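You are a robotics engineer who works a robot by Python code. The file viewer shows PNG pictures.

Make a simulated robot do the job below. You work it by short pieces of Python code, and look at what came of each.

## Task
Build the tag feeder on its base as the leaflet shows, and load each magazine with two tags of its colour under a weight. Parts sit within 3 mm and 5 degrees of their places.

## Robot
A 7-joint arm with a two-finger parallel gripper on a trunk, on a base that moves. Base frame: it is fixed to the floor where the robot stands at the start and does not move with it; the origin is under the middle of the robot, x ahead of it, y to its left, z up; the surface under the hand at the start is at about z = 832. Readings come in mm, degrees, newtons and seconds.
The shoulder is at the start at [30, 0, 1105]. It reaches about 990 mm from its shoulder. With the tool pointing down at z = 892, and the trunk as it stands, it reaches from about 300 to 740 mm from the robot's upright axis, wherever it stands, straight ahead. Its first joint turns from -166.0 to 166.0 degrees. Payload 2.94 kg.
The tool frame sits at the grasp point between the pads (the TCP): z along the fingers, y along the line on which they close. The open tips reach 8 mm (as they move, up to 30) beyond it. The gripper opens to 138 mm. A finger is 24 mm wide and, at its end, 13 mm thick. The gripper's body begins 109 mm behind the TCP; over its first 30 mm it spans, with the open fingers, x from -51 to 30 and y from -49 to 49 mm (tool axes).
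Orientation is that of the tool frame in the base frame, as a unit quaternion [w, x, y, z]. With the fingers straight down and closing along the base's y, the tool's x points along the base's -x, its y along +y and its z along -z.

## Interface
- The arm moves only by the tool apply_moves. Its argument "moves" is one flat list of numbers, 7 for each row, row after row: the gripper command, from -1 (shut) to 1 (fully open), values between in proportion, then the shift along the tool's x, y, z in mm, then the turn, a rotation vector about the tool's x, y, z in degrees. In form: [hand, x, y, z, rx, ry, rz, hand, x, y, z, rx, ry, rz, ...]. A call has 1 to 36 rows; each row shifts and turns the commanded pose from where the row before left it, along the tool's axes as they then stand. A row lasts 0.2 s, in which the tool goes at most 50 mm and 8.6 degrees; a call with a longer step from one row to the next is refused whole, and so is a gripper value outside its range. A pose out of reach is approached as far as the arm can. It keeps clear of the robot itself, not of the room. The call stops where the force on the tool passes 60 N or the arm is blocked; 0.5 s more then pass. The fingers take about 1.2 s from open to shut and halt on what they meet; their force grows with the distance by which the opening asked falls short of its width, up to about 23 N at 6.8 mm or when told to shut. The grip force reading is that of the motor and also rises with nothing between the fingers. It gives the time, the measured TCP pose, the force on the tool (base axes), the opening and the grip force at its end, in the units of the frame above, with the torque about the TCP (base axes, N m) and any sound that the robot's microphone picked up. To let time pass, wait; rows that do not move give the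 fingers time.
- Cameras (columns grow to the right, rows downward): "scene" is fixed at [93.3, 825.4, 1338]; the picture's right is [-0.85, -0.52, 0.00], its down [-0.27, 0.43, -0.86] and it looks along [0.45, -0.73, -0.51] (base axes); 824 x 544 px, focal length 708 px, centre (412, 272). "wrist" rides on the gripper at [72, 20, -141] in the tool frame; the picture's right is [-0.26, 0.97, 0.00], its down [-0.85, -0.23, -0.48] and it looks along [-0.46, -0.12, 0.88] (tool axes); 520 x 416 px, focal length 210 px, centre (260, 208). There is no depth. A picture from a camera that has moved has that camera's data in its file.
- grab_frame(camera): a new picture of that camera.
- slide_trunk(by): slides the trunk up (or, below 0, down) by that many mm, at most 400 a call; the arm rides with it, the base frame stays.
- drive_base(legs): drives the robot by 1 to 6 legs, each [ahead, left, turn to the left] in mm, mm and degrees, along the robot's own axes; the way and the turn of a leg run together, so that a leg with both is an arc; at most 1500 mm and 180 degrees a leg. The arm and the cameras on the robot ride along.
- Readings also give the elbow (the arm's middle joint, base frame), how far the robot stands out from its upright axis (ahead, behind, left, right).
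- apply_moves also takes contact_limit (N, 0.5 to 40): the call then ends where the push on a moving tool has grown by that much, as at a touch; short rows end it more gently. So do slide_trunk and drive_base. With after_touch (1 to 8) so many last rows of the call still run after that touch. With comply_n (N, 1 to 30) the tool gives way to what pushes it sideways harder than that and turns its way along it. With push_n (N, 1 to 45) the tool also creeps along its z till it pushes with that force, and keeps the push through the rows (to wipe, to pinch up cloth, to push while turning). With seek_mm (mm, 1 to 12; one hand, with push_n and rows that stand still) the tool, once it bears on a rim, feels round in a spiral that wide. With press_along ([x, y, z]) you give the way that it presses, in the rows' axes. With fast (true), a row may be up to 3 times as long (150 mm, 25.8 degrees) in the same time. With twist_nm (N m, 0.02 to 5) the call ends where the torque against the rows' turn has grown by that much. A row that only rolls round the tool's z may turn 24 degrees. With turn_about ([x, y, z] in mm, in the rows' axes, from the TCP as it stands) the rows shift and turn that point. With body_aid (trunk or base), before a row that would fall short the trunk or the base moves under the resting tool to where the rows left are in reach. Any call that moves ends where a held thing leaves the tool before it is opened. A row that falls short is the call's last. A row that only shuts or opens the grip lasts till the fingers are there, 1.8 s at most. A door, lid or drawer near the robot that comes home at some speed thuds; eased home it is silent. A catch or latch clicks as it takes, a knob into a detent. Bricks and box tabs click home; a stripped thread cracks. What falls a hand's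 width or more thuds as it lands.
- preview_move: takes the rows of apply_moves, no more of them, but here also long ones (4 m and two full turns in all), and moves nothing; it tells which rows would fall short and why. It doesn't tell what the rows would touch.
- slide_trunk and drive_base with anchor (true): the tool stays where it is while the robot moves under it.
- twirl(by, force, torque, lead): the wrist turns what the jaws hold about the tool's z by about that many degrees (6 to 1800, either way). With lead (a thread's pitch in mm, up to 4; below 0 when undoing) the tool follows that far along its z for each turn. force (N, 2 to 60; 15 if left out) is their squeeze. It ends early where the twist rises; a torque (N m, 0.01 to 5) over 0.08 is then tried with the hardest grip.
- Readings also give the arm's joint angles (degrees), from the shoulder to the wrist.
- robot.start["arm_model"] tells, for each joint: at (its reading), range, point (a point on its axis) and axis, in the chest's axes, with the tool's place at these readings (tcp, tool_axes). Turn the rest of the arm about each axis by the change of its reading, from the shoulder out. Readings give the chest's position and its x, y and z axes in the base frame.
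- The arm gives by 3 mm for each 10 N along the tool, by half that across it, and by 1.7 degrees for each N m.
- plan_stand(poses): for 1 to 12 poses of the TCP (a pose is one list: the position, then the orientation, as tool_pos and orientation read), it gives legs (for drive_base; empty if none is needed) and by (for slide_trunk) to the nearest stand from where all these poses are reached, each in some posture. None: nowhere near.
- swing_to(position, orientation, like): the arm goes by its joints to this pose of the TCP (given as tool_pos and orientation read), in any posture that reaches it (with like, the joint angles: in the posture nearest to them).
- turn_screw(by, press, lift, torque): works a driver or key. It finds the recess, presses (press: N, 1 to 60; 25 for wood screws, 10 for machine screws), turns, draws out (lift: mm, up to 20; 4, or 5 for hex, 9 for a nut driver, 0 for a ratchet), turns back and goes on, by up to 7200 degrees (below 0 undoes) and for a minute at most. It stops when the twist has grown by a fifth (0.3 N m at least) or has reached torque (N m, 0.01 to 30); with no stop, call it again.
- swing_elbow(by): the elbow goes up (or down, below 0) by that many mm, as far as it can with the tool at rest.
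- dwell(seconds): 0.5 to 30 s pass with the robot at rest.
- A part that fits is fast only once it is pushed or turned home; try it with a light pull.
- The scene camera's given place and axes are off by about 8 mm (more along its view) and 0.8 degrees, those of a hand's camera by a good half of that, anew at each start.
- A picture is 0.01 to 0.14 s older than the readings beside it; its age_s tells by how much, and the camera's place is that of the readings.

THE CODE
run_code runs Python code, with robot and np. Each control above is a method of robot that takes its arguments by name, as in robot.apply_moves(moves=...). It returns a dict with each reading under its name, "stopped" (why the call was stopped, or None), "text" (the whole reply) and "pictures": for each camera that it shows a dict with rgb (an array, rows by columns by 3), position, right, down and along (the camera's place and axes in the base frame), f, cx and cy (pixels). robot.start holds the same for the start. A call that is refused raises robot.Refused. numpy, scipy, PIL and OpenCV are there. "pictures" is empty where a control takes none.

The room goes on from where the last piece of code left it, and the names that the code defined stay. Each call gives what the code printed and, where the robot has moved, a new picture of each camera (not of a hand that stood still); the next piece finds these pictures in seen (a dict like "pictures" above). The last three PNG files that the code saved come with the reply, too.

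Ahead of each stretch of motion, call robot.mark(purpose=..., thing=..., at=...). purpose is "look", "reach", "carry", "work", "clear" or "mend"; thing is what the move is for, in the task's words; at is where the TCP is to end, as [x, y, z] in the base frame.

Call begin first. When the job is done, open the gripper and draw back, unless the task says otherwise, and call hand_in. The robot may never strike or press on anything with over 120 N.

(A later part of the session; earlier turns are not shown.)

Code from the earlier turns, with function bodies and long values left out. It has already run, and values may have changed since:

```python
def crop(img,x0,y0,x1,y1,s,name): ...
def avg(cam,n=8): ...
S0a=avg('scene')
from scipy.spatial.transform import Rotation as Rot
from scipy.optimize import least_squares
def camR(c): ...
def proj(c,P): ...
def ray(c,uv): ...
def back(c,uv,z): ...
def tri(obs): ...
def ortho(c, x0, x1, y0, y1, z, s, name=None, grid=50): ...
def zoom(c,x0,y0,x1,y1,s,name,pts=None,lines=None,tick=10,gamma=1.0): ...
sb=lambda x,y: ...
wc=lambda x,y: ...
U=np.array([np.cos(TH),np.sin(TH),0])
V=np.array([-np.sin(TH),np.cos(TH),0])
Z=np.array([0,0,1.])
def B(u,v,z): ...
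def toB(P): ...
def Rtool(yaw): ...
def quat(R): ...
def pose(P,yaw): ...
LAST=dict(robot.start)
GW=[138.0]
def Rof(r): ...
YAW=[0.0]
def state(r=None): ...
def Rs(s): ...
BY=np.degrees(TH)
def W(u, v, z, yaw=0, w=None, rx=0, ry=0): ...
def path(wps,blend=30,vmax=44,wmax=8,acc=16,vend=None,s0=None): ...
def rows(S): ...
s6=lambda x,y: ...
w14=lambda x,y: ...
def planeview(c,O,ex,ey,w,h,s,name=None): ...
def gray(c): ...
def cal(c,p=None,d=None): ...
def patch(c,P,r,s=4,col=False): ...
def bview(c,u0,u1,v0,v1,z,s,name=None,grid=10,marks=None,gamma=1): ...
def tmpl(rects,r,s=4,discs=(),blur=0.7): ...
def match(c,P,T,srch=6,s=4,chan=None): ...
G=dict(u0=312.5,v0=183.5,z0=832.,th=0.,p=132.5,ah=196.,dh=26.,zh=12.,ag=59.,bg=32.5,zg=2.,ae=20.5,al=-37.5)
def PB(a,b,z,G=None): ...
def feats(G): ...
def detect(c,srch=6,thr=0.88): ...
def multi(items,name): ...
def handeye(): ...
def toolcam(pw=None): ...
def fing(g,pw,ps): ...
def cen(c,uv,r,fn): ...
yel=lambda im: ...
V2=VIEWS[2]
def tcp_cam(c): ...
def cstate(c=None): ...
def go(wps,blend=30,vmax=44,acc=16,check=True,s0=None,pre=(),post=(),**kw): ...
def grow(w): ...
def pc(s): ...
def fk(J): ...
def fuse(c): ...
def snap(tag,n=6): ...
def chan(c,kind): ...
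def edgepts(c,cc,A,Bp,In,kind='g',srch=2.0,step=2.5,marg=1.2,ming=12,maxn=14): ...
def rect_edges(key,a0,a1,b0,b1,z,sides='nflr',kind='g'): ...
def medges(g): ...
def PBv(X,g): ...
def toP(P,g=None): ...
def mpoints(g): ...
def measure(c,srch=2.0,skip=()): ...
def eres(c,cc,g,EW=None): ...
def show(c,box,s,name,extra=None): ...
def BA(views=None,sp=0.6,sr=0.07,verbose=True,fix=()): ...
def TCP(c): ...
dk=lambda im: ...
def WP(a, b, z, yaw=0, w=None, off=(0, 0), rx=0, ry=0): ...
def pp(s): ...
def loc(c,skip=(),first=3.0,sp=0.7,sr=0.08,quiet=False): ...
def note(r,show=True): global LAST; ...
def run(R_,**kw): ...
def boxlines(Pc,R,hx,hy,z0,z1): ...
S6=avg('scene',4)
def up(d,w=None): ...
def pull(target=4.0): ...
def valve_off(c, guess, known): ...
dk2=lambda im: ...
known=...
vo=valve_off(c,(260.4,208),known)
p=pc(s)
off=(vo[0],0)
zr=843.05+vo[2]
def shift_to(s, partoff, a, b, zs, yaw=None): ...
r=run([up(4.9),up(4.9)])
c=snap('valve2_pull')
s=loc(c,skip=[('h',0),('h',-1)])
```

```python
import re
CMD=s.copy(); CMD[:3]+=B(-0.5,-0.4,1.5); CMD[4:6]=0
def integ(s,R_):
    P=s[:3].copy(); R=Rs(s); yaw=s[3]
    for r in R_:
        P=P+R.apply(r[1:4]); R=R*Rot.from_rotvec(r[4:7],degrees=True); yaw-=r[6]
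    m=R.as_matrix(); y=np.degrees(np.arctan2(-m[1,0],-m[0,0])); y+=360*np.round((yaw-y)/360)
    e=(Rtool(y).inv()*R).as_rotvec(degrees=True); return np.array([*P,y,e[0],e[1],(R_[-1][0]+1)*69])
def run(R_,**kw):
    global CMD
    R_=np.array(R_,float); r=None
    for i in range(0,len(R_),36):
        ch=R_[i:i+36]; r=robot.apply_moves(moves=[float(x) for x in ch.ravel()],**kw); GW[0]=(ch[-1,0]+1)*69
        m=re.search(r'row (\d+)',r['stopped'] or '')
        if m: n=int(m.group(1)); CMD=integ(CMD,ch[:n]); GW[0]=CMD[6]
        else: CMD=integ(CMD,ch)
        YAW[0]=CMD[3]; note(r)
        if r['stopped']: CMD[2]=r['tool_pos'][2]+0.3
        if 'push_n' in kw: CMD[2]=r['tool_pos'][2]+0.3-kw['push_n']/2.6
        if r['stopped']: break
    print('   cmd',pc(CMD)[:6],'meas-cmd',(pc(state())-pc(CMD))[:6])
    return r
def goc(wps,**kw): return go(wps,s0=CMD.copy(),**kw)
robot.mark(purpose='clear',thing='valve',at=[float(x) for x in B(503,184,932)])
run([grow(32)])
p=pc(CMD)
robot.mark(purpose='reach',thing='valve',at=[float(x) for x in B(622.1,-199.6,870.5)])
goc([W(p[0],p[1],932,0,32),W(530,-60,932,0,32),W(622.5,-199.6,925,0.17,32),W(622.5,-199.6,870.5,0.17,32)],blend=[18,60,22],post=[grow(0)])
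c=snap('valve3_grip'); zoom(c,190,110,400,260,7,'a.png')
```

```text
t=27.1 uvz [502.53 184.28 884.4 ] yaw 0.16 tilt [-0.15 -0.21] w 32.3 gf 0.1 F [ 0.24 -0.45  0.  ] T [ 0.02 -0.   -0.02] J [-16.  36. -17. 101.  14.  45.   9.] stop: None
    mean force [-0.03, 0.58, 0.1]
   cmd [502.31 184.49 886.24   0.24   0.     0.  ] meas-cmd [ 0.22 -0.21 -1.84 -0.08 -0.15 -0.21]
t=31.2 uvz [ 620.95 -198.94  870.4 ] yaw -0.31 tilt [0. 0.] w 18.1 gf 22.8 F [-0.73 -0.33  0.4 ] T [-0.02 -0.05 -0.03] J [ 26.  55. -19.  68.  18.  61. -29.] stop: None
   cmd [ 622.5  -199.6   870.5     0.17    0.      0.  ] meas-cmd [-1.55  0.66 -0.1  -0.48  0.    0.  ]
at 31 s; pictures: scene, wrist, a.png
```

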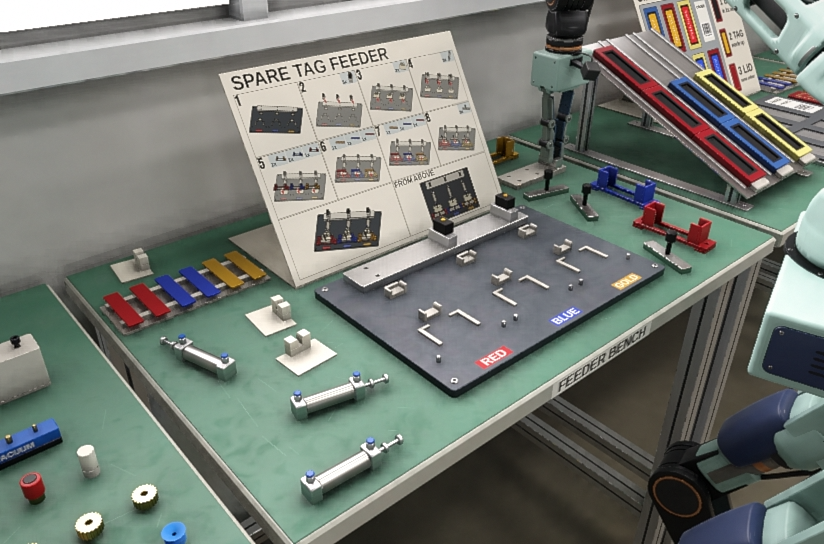

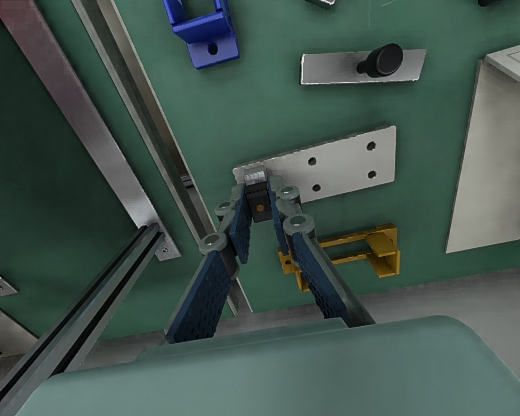

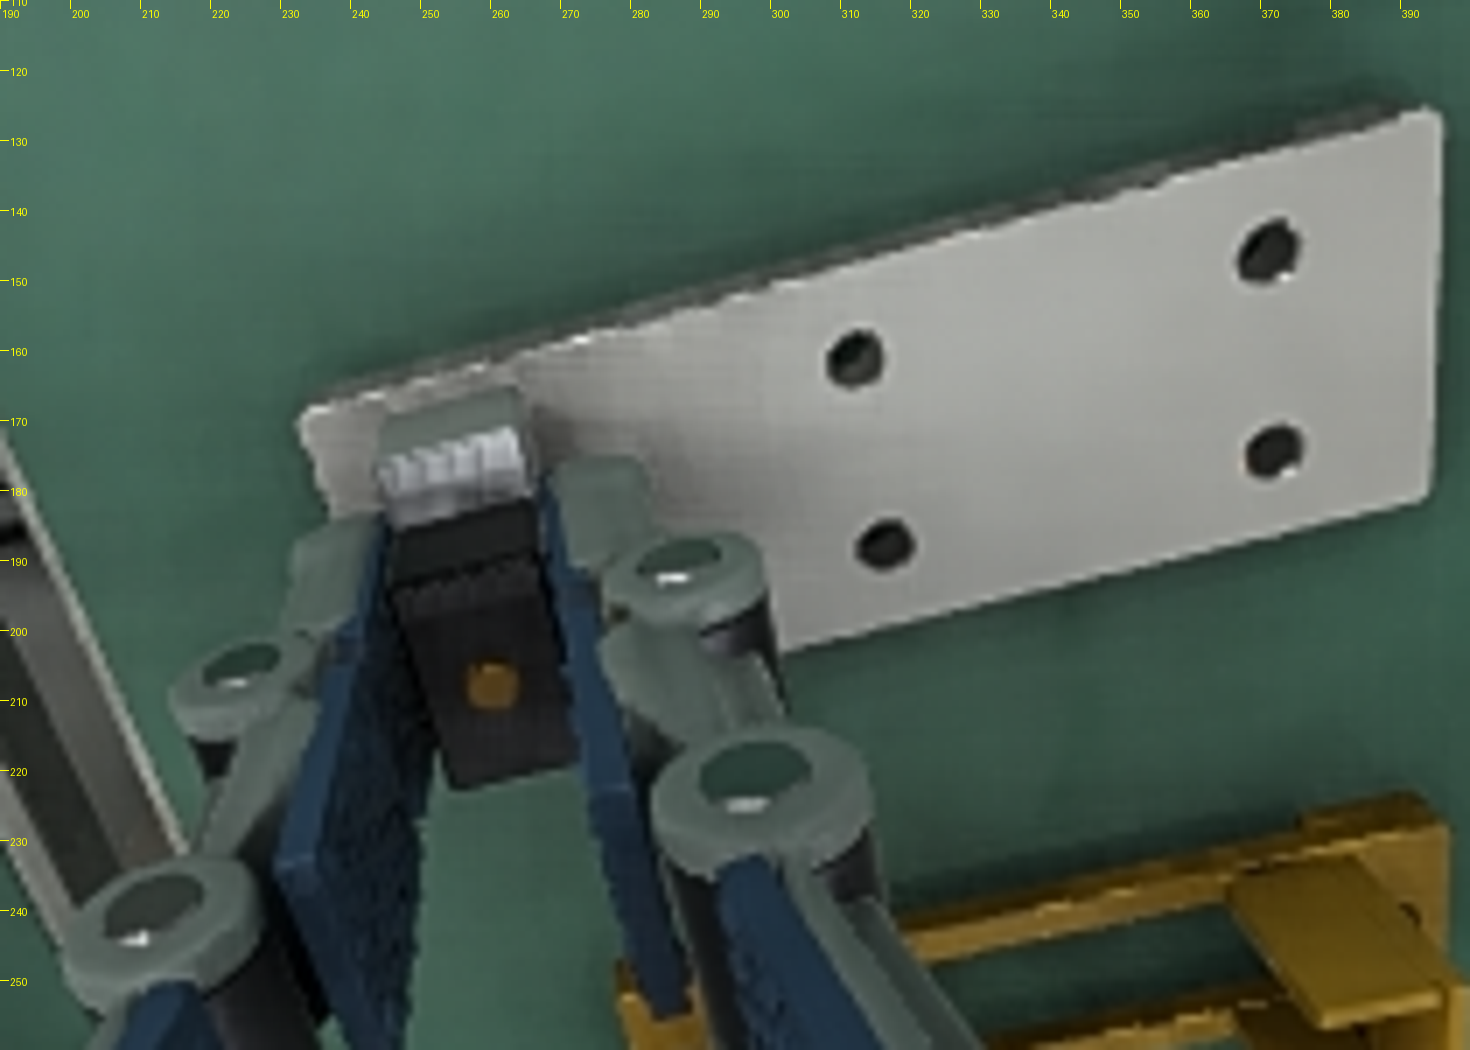

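```python
V_v3=c
known=[(cen(c,(312,161.2),6,dk2),B(608.95,-149.6,829)),(cen(c,(316.3,187.8),6,dk2),B(634.95,-149.5,829)),(cen(c,(371,145.8),7,dk2),B(608.8,-99.6,829)),(cen(c,(372,174.3),6,dk2),B(634.8,-99.5,829))]
vo=valve_off(c,(260.4,208),known); print(vo); vo[1]=0
robot.mark(purpose='carry',thing='valve',at=[float(x) for x in WP(G['ah'],G['p'],885)[:3]])
p=pc(CMD); off=(vo[0]-0.7,0); zr=843.05+vo[2]
goc([W(p[0],p[1],940,0,0),W(522,-50,947,0,0),WP(G['ah'],G['p'],942,off=off),WP(G['ah'],G['p'],zr+4,off=off)],blend=[25,60,25])
c=snap('valve3_hover'); s=loc(c,skip=[('h',)]); print('pins',toP(s[:3]+Rs(s).apply(vo)),cen(c,(260.4,208),6,yel))
show(c,(0,0,520,260),3,'a.png')
```

```text
d [-0.46 -0.34 -0.3  -0.02  0.03  0.01] led [ 621.97 -200.05  866.8 ] tcp [ 620.09 -199.83  870.13   -0.3     0.04   -0.01    0.  ]
[-1.87 -0.18 47.33]
t=33.2 uvz [533.92 -62.77 946.  ] yaw -0.19 tilt [ 0.27 -0.51] w 0.0 gf 16.5 F [-0.45  1.12  0.5 ] T [-0.07 -0.03 -0.04] J [ 10.  31. -20.  97.  12.  54. -18.] stop: stopped in row 8: the held thing left the tool; the commanded pose is now the measured one
   cmd [519.15   6.44 946.3    0.03   0.     0.  ] meas-cmd [ 14.77 -69.2   -0.3   -0.22   0.27  -0.51]
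loc valve3_hover n 92 0 med 0.14 d [ 0.02 -0.39  0.04 -0.01  0.01 -0.01] sd [0.32 0.27 0.34] plate pose [ 222.67 -248.35  946.92   -0.4     0.29   -0.48    0.  ]
code17:4: RuntimeWarning: invalid value encountered in scalar divide
  yy,xx=np.mgrid[:m.shape[0],:m.shape[1]]; return np.array([x0+.5+(m*xx).sum()/m.sum(),y0+.5+(m*yy).sum()/m.sum()])
pins [ 224.93 -248.61   67.74] [nan nan]
at 33 s; pictures: scene, wrist, a.png
```

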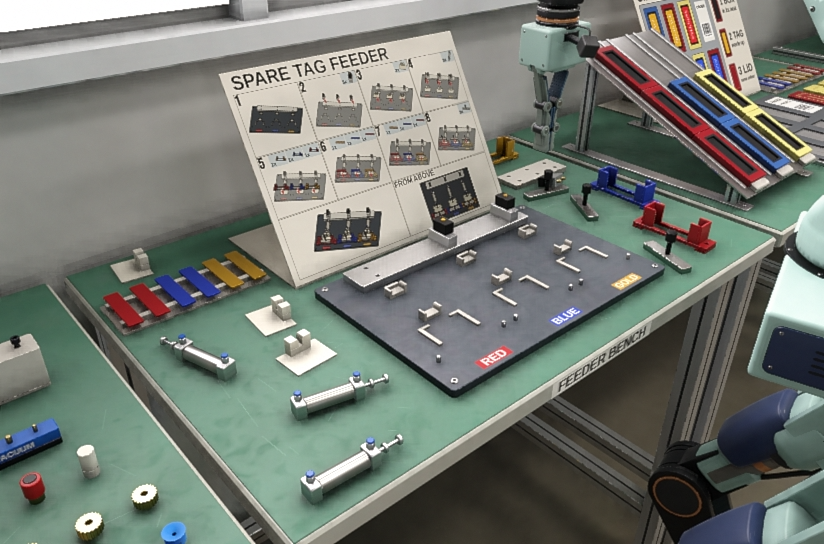

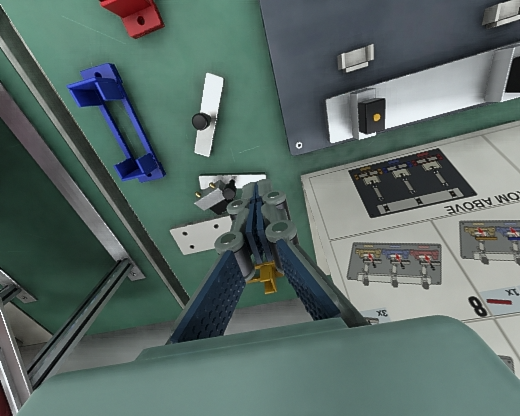

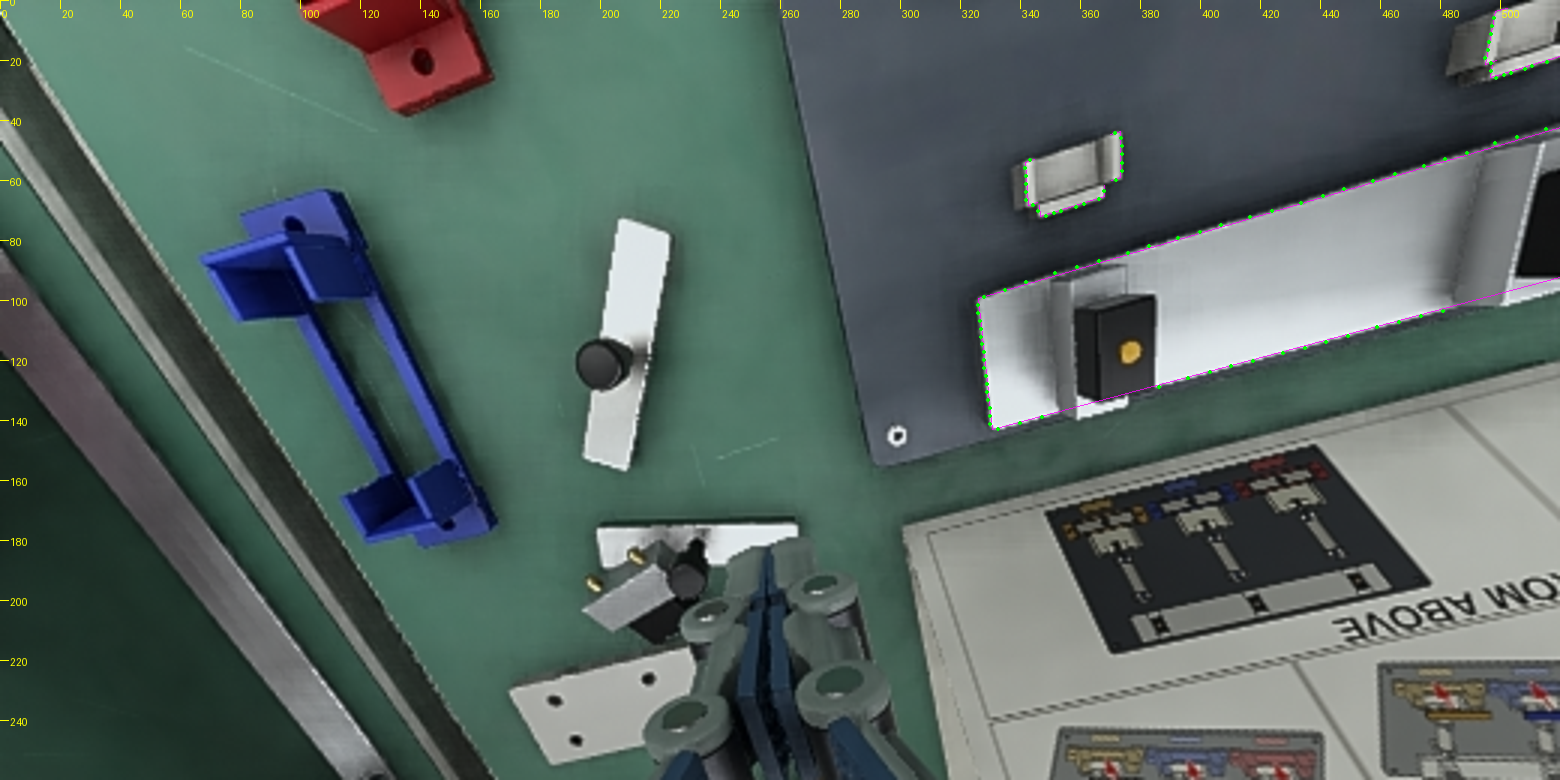

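```python
print(LAST['text'])
Vm=c; CMD=s.copy(); CMD[6]=0
S7=avg('scene',6)
zoom(Vm,180,160,280,240,14,'a.png',tick=5,gamma=0.7)
multi([(S7,505,155,575,210,11,dict(tick=5,gamma=0.7)),(S6,505,155,575,210,11,dict(tick=5,gamma=0.7))],'b.png')
bview(Vm,510,650,-210,-40,832,9,'c.png',10,gamma=0.7)
```

```text
time_s: 33.2
tool_pos: [491.1, -218.7, 946.0]
orientation: [0.004, 0.152, 0.988, -0.003]
ft_force: [-0.1, 1.2, 0.5]
torque: [-0.08, -0.01, -0.04]
width: 0.0
grip_force: 16.5
joint angles: [10.1, 30.9, -20.2, 97.2, 12.5, 53.6, -17.5]
elbow: [237.8, -49.5, 1395.1]
joints allow a turn about the tool's z of: [220.0, -210.0]
trunk travel left (down, up): [-324.0, 130.0]
robot x, y, heading: [-2.3, 4.1, -0.1]
stands out: [544.0, 283.0, 283.0, 283.0]
chest position: [-0.6, 1.3, 1103.8]
chest axes: [[1.0, 0.0, 0.0002], [0.0, 1.0, -0.0012], [-0.0002, 0.0012, 1.0]]
stopped in row 8: the held thing left the tool; the commanded pose is now the measured one
at 33 s; pictures: a.png, b.png, c.png
```

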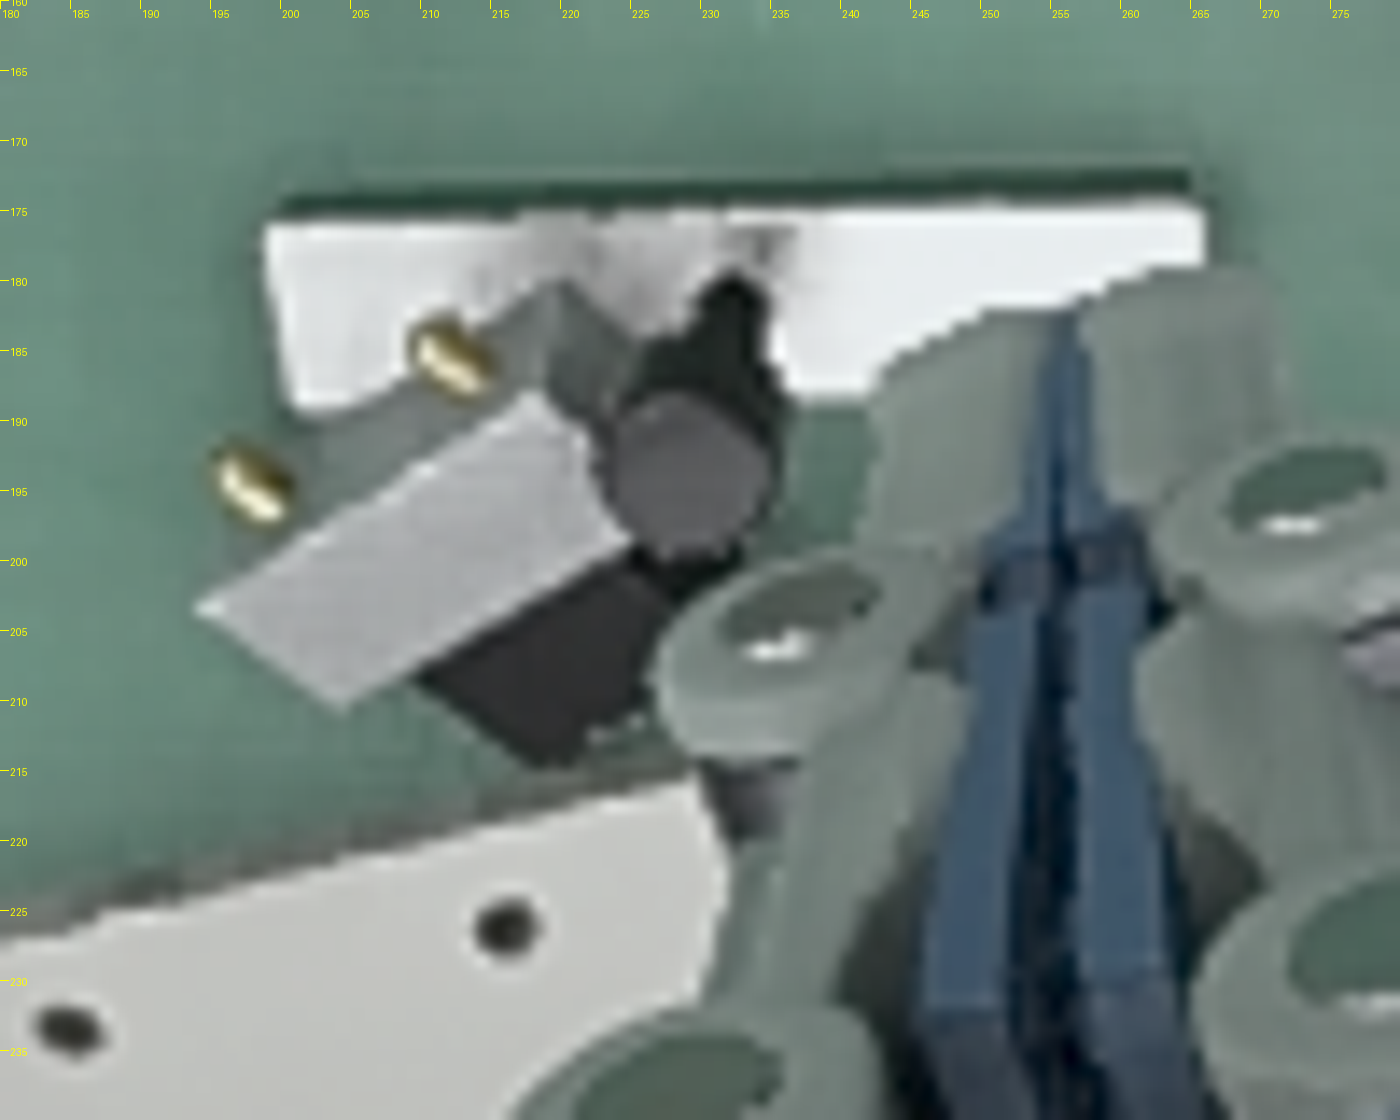

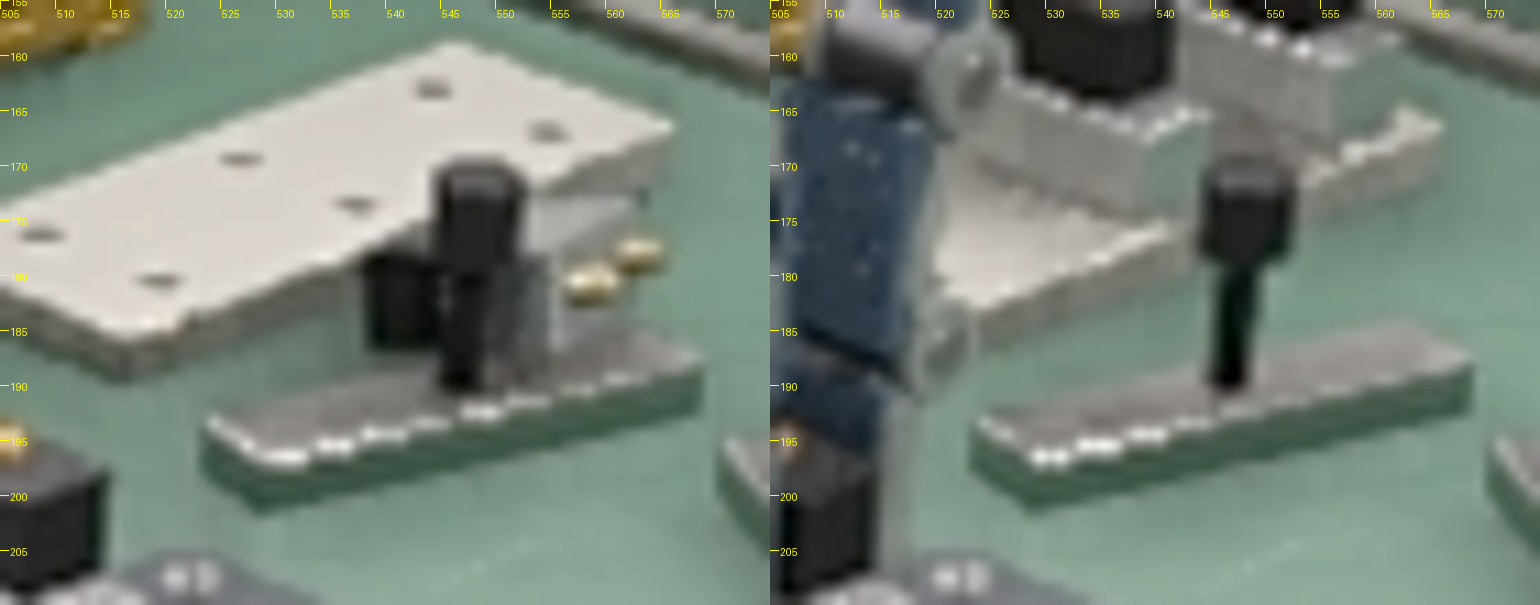

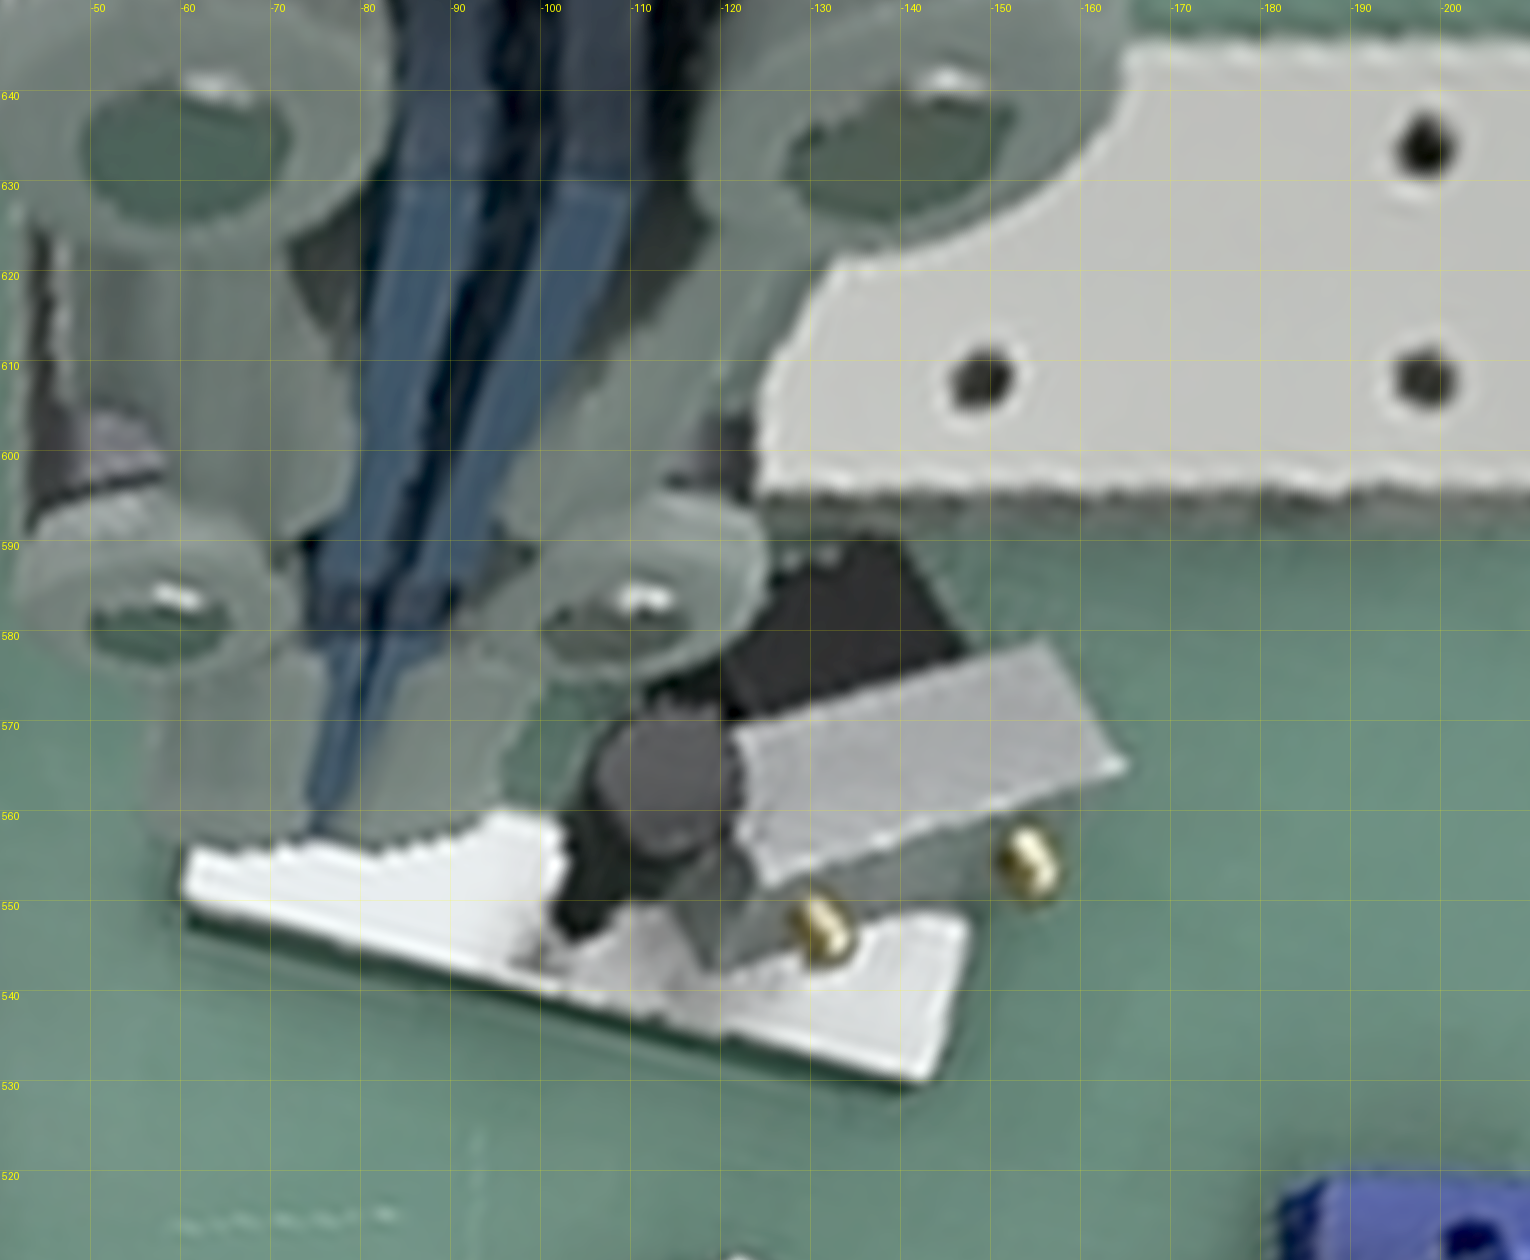

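```python
def box(hx,hy,z0,z1,cx=0,cy=0):
    C=[[(cx+sx*hx,cy+sy*hy,z) for sx,sy in((1,1),(1,-1),(-1,-1),(-1,1),(1,1))] for z in(z0,z1)]
    return [np.array(l,float) for l in C+[[C[0][i],C[1][i]] for i in range(4)]]
VD=dict(hx=21.,hy=9.,hb=18.,cx=13.,cy=8.5,hc=36.5)
def valve_lines(): return box(VD['hx'],VD['hy'],0,VD['hb'])+box(VD['cx'],VD['cy'],VD['hb'],VD['hc'])+[np.array([(s*13,0,0),(s*13,0,-6.)]) for s in(-1,1)]
def overlay(c,bx,s,name,L,**kw):
    cc=cal(c); return zoom(c,*bx,s,name,lines=[proj(cc,l) for l in L],**kw)
Rb=Rot.from_euler('z',BY+G['th'],degrees=True)
L=[PBv([G['ah'],-G['p'],G['zh']],G)+Rb.apply(l) for l in valve_lines()]
overlay(Vm,(340,80,400,145),12,'a.png',L,tick=5,gamma=0.7)
# local: X along the body (toward +v), Y = the side now up, Z toward the coil
pw_=[((-21,9,0),(193.7,203.4)),((21,9,0),(218.3,187.8)),((-21,9,18),(204.3,211)),((21,-9,0),(219.7,180)),((-13,8.5,18),(209.3,208.5)),((-13,0,-3),(198,194.5)),((13,0,-3),(212,185.5))]
ps_=[((-13,0,-3),(563.3,177.8)),((13,0,-3),(558.7,180.7))]
def f(x):
    R=Rot.from_rotvec(x[3:6]); return np.concatenate([proj(cal(Vm),x[:3]+R.apply(p))-uv for p,uv in pw_]+[proj(cal(S0a),x[:3]+R.apply(p))-uv for p,uv in ps_])
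R0=Rot.from_matrix(np.array([V,Z,U]).T); r=least_squares(f,np.r_[B(555,-135,842),R0.as_rotvec()]); print(r.fun)
Pv,Rv=r.x[:3],Rot.from_rotvec(r.x[3:6]); print(toB(Pv),toB(Rv.as_matrix().T))
L=[Pv+Rv.apply(l) for l in valve_lines()]
print(toB(L[0][:4]),toB(L[1][:4]),toB(L[7][:4]))
overlay(Vm,(180,165,250,230),14,'b.png',L,tick=5,gamma=0.7); overlay(S7,(525,160,575,200),20,'c.png',L,tick=5,gamma=0.7)
print('knob',toB(tri([(cal(Vm),(229,194)),(cal(S0a),(548.6,171.3)),(cal(V2),(233.2,102.8))])[0]))
```

```text
[ 0.37  0.07 -0.3   0.58  0.09  0.34  0.09 -0.68 -0.57  0.04 -0.01  0.14  0.51 -0.27  0.22  0.07  0.17  0.13]
[ 549.19 -137.83  841.21] [[-0.33  0.93  0.15]
 [ 0.27 -0.05  0.96]
 [ 0.9   0.36 -0.23]]
[[ 544.62 -118.76  852.93]
 [ 539.76 -117.79  835.62]
 [ 553.76 -156.9   829.49]
 [ 558.62 -157.88  846.79]] [[ 560.88 -112.28  848.73]
 [ 556.02 -111.31  831.42]
 [ 570.02 -150.42  825.29]
 [ 574.88 -151.4   842.59]] [[ 580.12 -113.04  842.76]
 [ 575.53 -112.12  826.42]
 [ 584.2  -136.34  822.62]
 [ 588.79 -137.26  838.96]]
knob [ 549.79 -104.96  865.21]
at 33 s; pictures: a.png, b.png, c.png
```

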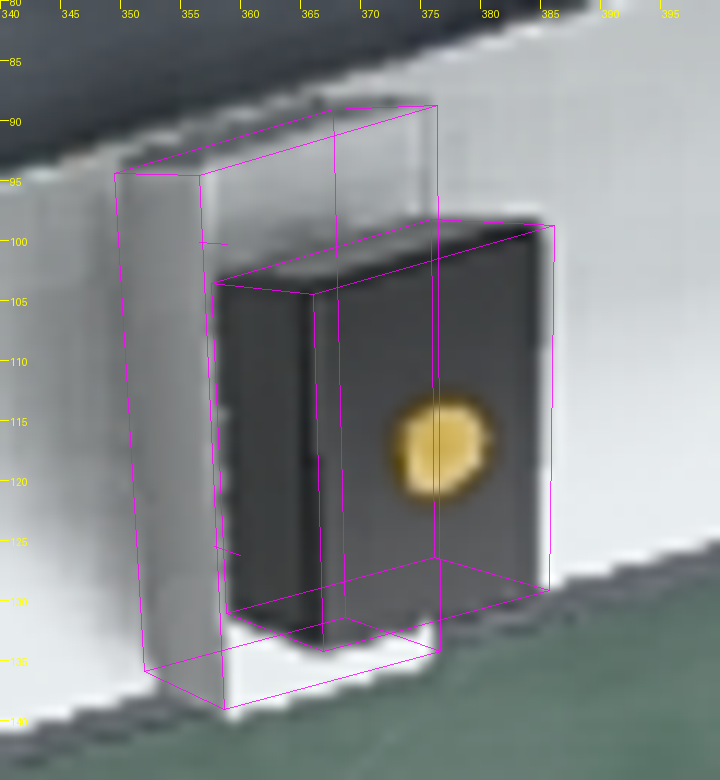

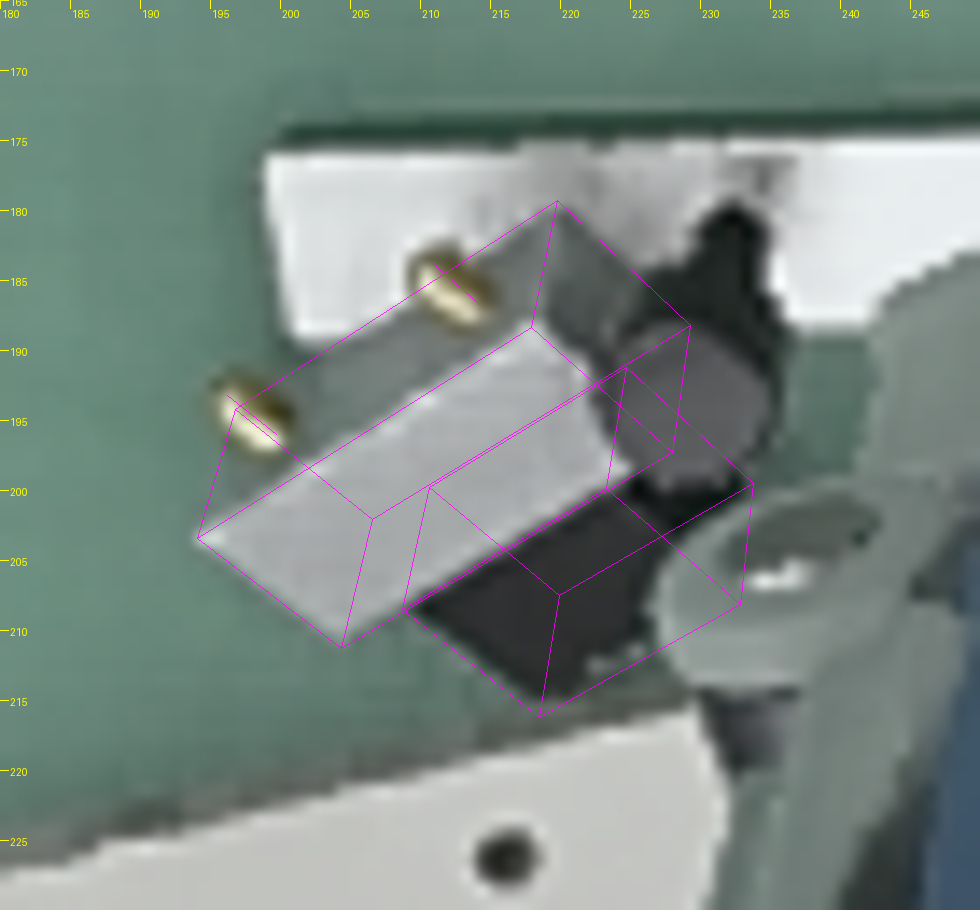

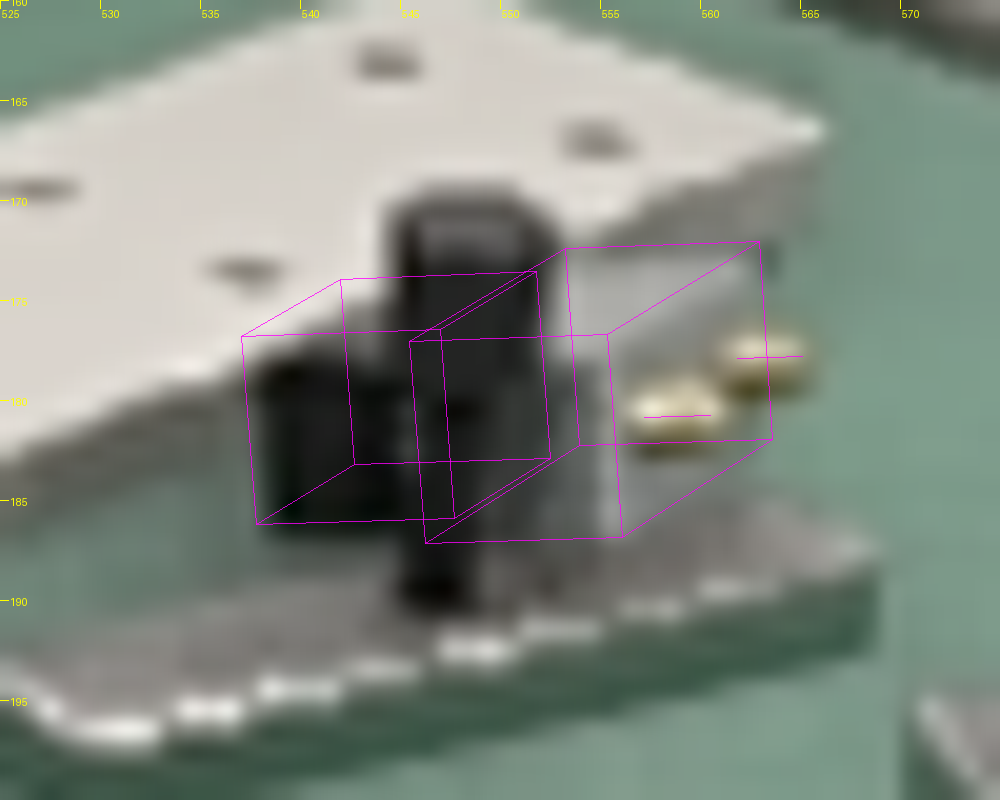

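```python
def decomp(R,ref):
    q=(Rtool(0).inv()*R).as_quat(); y=-np.degrees(2*np.arctan2(q[2],q[3])); y+=360*np.round((ref-y)/360)
    e=(Rtool(y).inv()*R).as_rotvec(degrees=True); return y,e[0],e[1]
def state(r=None):
    r=r or LAST; return np.array([*r['tool_pos'],*decomp(Rof(r),YAW[0]),GW[0]])
def integ(s,R_):
    P=s[:3].copy(); R=Rs(s); yaw=s[3]
    for r in R_:
        P=P+R.apply(r[1:4]); R=R*Rot.from_rotvec(r[4:7],degrees=True); yaw=decomp(R,yaw)[0]
    return np.array([*P,*decomp(R,yaw),(R_[-1][0]+1)*69])
def SR(P,R,w,ref=None): return np.array([*P,*decomp(R,YAW[0] if ref is None else ref),w])
def prev(wps,s0=None):
    S=[CMD if s0 is None else s0]+list(wps); R_=rows(np.array(S)); return robot.preview_move(moves=[float(x) for x in R_.ravel()])['text']
VD.update(cy=8.,hc=36.)
Rrel=Rot.from_matrix(np.array([[0,0,-1],[1,0,0],[0,-1,0]]).T)   # tool axes in valve axes
def vgrasp(Pv,Rv,back_=0,w=32): return SR(Pv+Rv.apply([0.7,-3+30+back_,30.8]),Rv*Rrel,w)
g0=vgrasp(Pv,Rv,30,36); g1=vgrasp(Pv,Rv); print(pc(g0),pc(g1))
setd=WP(110,70,832+6+30,90,0)
lean=WP(110,88,859,90,36,ry=60); print(toB(Rs(lean).apply([0,0,1])))
place=WP(G['ah'],G['p']-15,893,90,0,ry=-30); print(toB(Rs(place).apply([0,0,1])))
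print(prev([g0,g1,g0,WP(110,70,930,90,0),setd,lean,WP(130,100,930,90,0,ry=15),place]))
robot.mark(purpose='mend',thing='valve',at=[float(x) for x in g1[:3]])
mid=vgrasp(Pv,Rv,60,36)
goc([mid,g0],blend=25,vmax=32)
c=snap('valve3_over'); zoom(c,190,120,330,250,10,'a.png',lines=[proj(cal(c),Pv+Rv.apply(l)) for l in valve_lines()],gamma=0.7,tick=5)
```

```text
[ 592.17 -129.18  888.92   20.71   -8.48   13.55   36.  ] [ 584.07 -127.55  860.08   20.71   -8.48   13.55   32.  ]
[ 0.   -0.87 -0.5 ]
[-0.    0.5  -0.87]
every row is in reach
t=34.8 uvz [ 592.5  -131.14  888.6 ] yaw 20.89 tilt [-8.71 13.64] w 35.5 gf 0.0 F [ 0.52 -0.67 -0.3 ] T [ 0.03 -0.01 -0.04] J [ 25.  59. -14.  57.  10.  82. -40.] stop: None
   cmd [ 592.17 -129.18  888.92   20.71   -8.48   13.55] meas-cmd [ 0.33 -1.96 -0.32  0.18 -0.22  0.09]
at 35 s; pictures: scene, wrist, a.png
```

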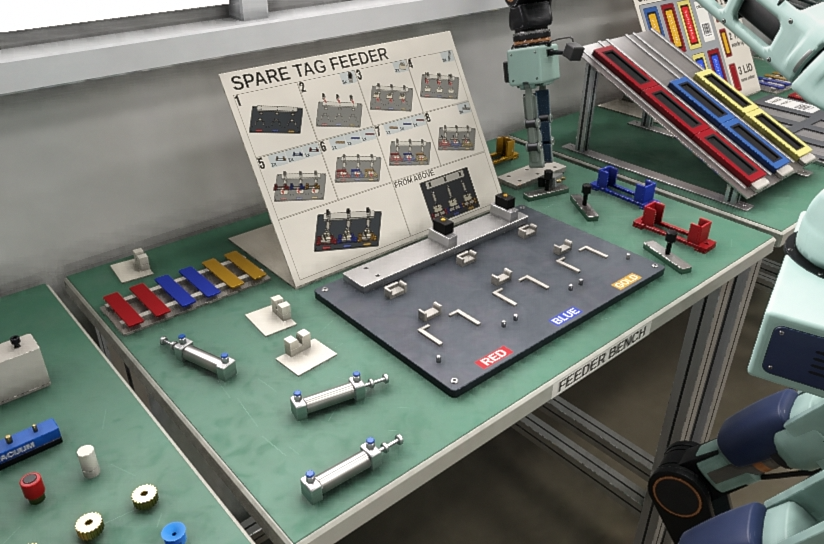

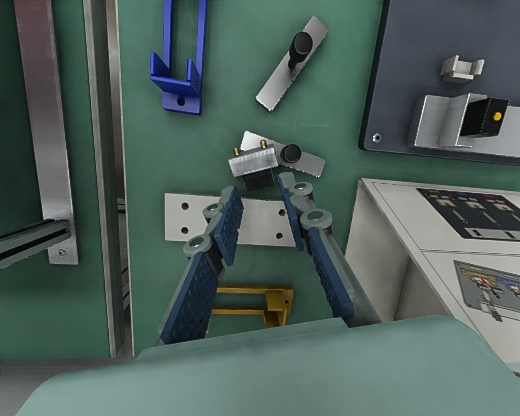

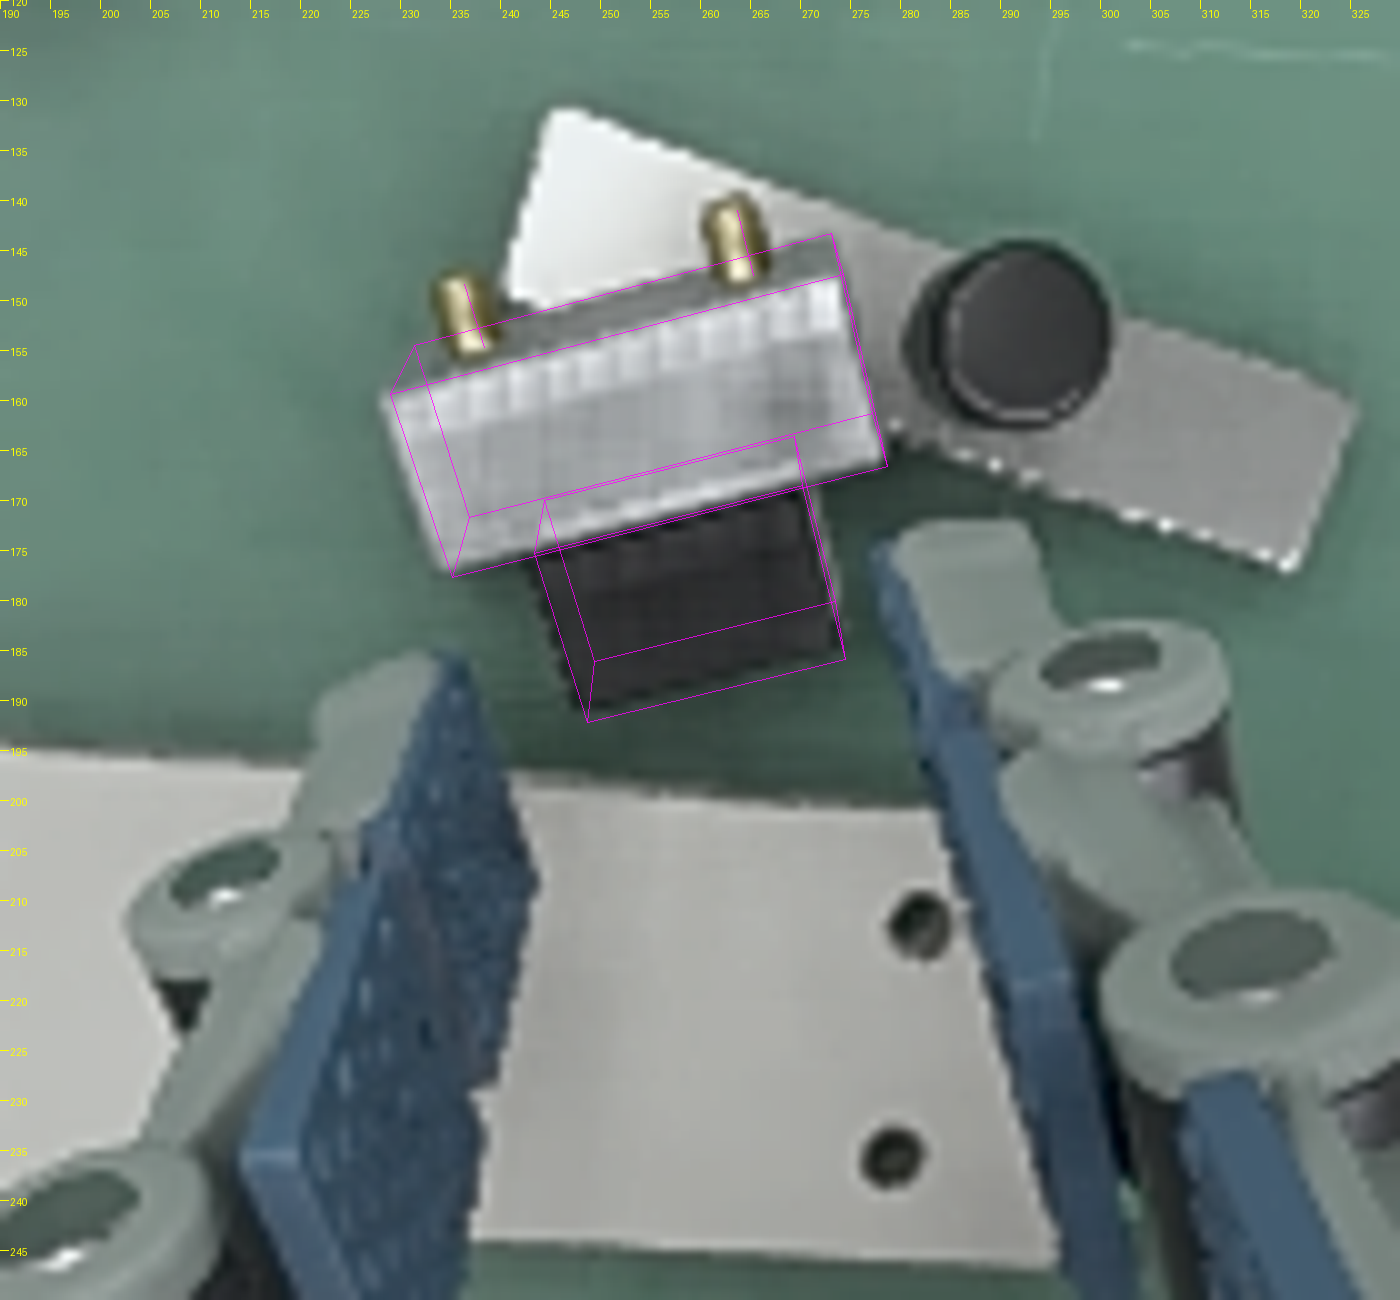

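```python
Vo=c; s=loc(Vo,skip=[('h',)]); print(pc(s)[:6]-pc(CMD)[:6])
po_=[((-21,9,0),(228,159.8)),((21,9,0),(274,147.7)),((-21,9,18),(234,177.7)),((21,9,18),(278.5,166.7)),((-13,8,36),(247.7,191.3)),((13,8,36),(273.7,184.8)),((-13,0,-3.3),(236.4,151.3)),((13,0,-3.3),(263.5,143.8))]
def f2(x):
    R=Rot.from_rotvec(x[3:6]); return np.concatenate([f(x)]+[proj(cal(Vo),x[:3]+R.apply(p))-uv for p,uv in po_])
r=least_squares(f2,np.r_[Pv,Rv.as_rotvec()]); print(r.fun)
Pv,Rv=r.x[:3],Rot.from_rotvec(r.x[3:6]); print(toB(Pv),toB(Rv.as_matrix().T))
g1=vgrasp(Pv,Rv); g1[:3]+=Rv.apply([0,0,0.3]); gm=g1.copy(); gm[:3]+=Rv.apply([0,20,0]); gm[6]=33
print(pc(g1))
CMD[:3]=s[:3]; CMD[3:6]=(CMD[3:6]+s[3:6])/2
r=goc([gm,g1],blend=4,vmax=5,acc=4,contact_limit=5)
c=snap('valve3_around'); s=loc(c,skip=[('h',)]); print('tcp in valve',Rv.inv().apply(s[:3]-Pv))
zoom(c,190,120,330,250,10,'a.png',lines=[proj(cal(c),Pv+Rv.apply(l)) for l in valve_lines()],gamma=0.7,tick=5)
```

```text
loc valve3_over n 72 0 med 0.11 d [ 0.54  1.12 -0.91 -0.04 -0.08  0.01] sd [0.52 0.43 0.53] plate pose [ 280.98 -314.37  888.4    20.69   -8.64   13.57   36.  ]
[ 0.12  0.06 -0.52  0.16 -0.16  0.03]
[ 0.72  0.43  0.21  0.85  0.48  0.24  0.   -0.78 -0.17 -0.09  0.06  0.38  0.68 -0.1   0.11 -0.14  0.01  0.06  0.05 -0.41 -0.38 -0.32  0.26 -0.22 -0.63 -0.26
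  0.09  0.33 -0.15  0.55 -0.22 -0.48 -0.02 -0.28]
[ 549.37 -137.71  841.29] [[-0.33  0.93  0.14]
 [ 0.31 -0.03  0.95]
 [ 0.89  0.36 -0.28]]
[ 585.21 -126.69  858.36   20.72   -7.93   16.28   32.  ]
t=36.8 uvz [ 588.67 -128.25  865.5 ] yaw 20.43 tilt [-7.93 16.25] w 32.7 gf 0.0 F [-0.16 -0.15  0.6 ] T [-0.03  0.   -0.02] J [ 24.  62. -14.  56.   9.  82. -38.] stop: stopped in row 7: the force on the tool changed by as much as was asked; the commanded pose now lies on the row's line, as far along as the tool got
   cmd [ 585.69 -126.73  865.8    20.72   -7.93   16.28] meas-cmd [ 2.98 -1.51 -0.3  -0.29 -0.   -0.03]
loc valve3_around n 79 0 med 0.14 d [ 0.3   0.26 -0.28 -0.12 -0.07  0.13] sd [0.5  0.4  0.54] plate pose [ 277.38 -313.18  865.53   20.35   -7.78   16.14   32.08]
tcp in valve [-0.64 34.93 31.74]
at 37 s; pictures: scene, wrist, a.png
```

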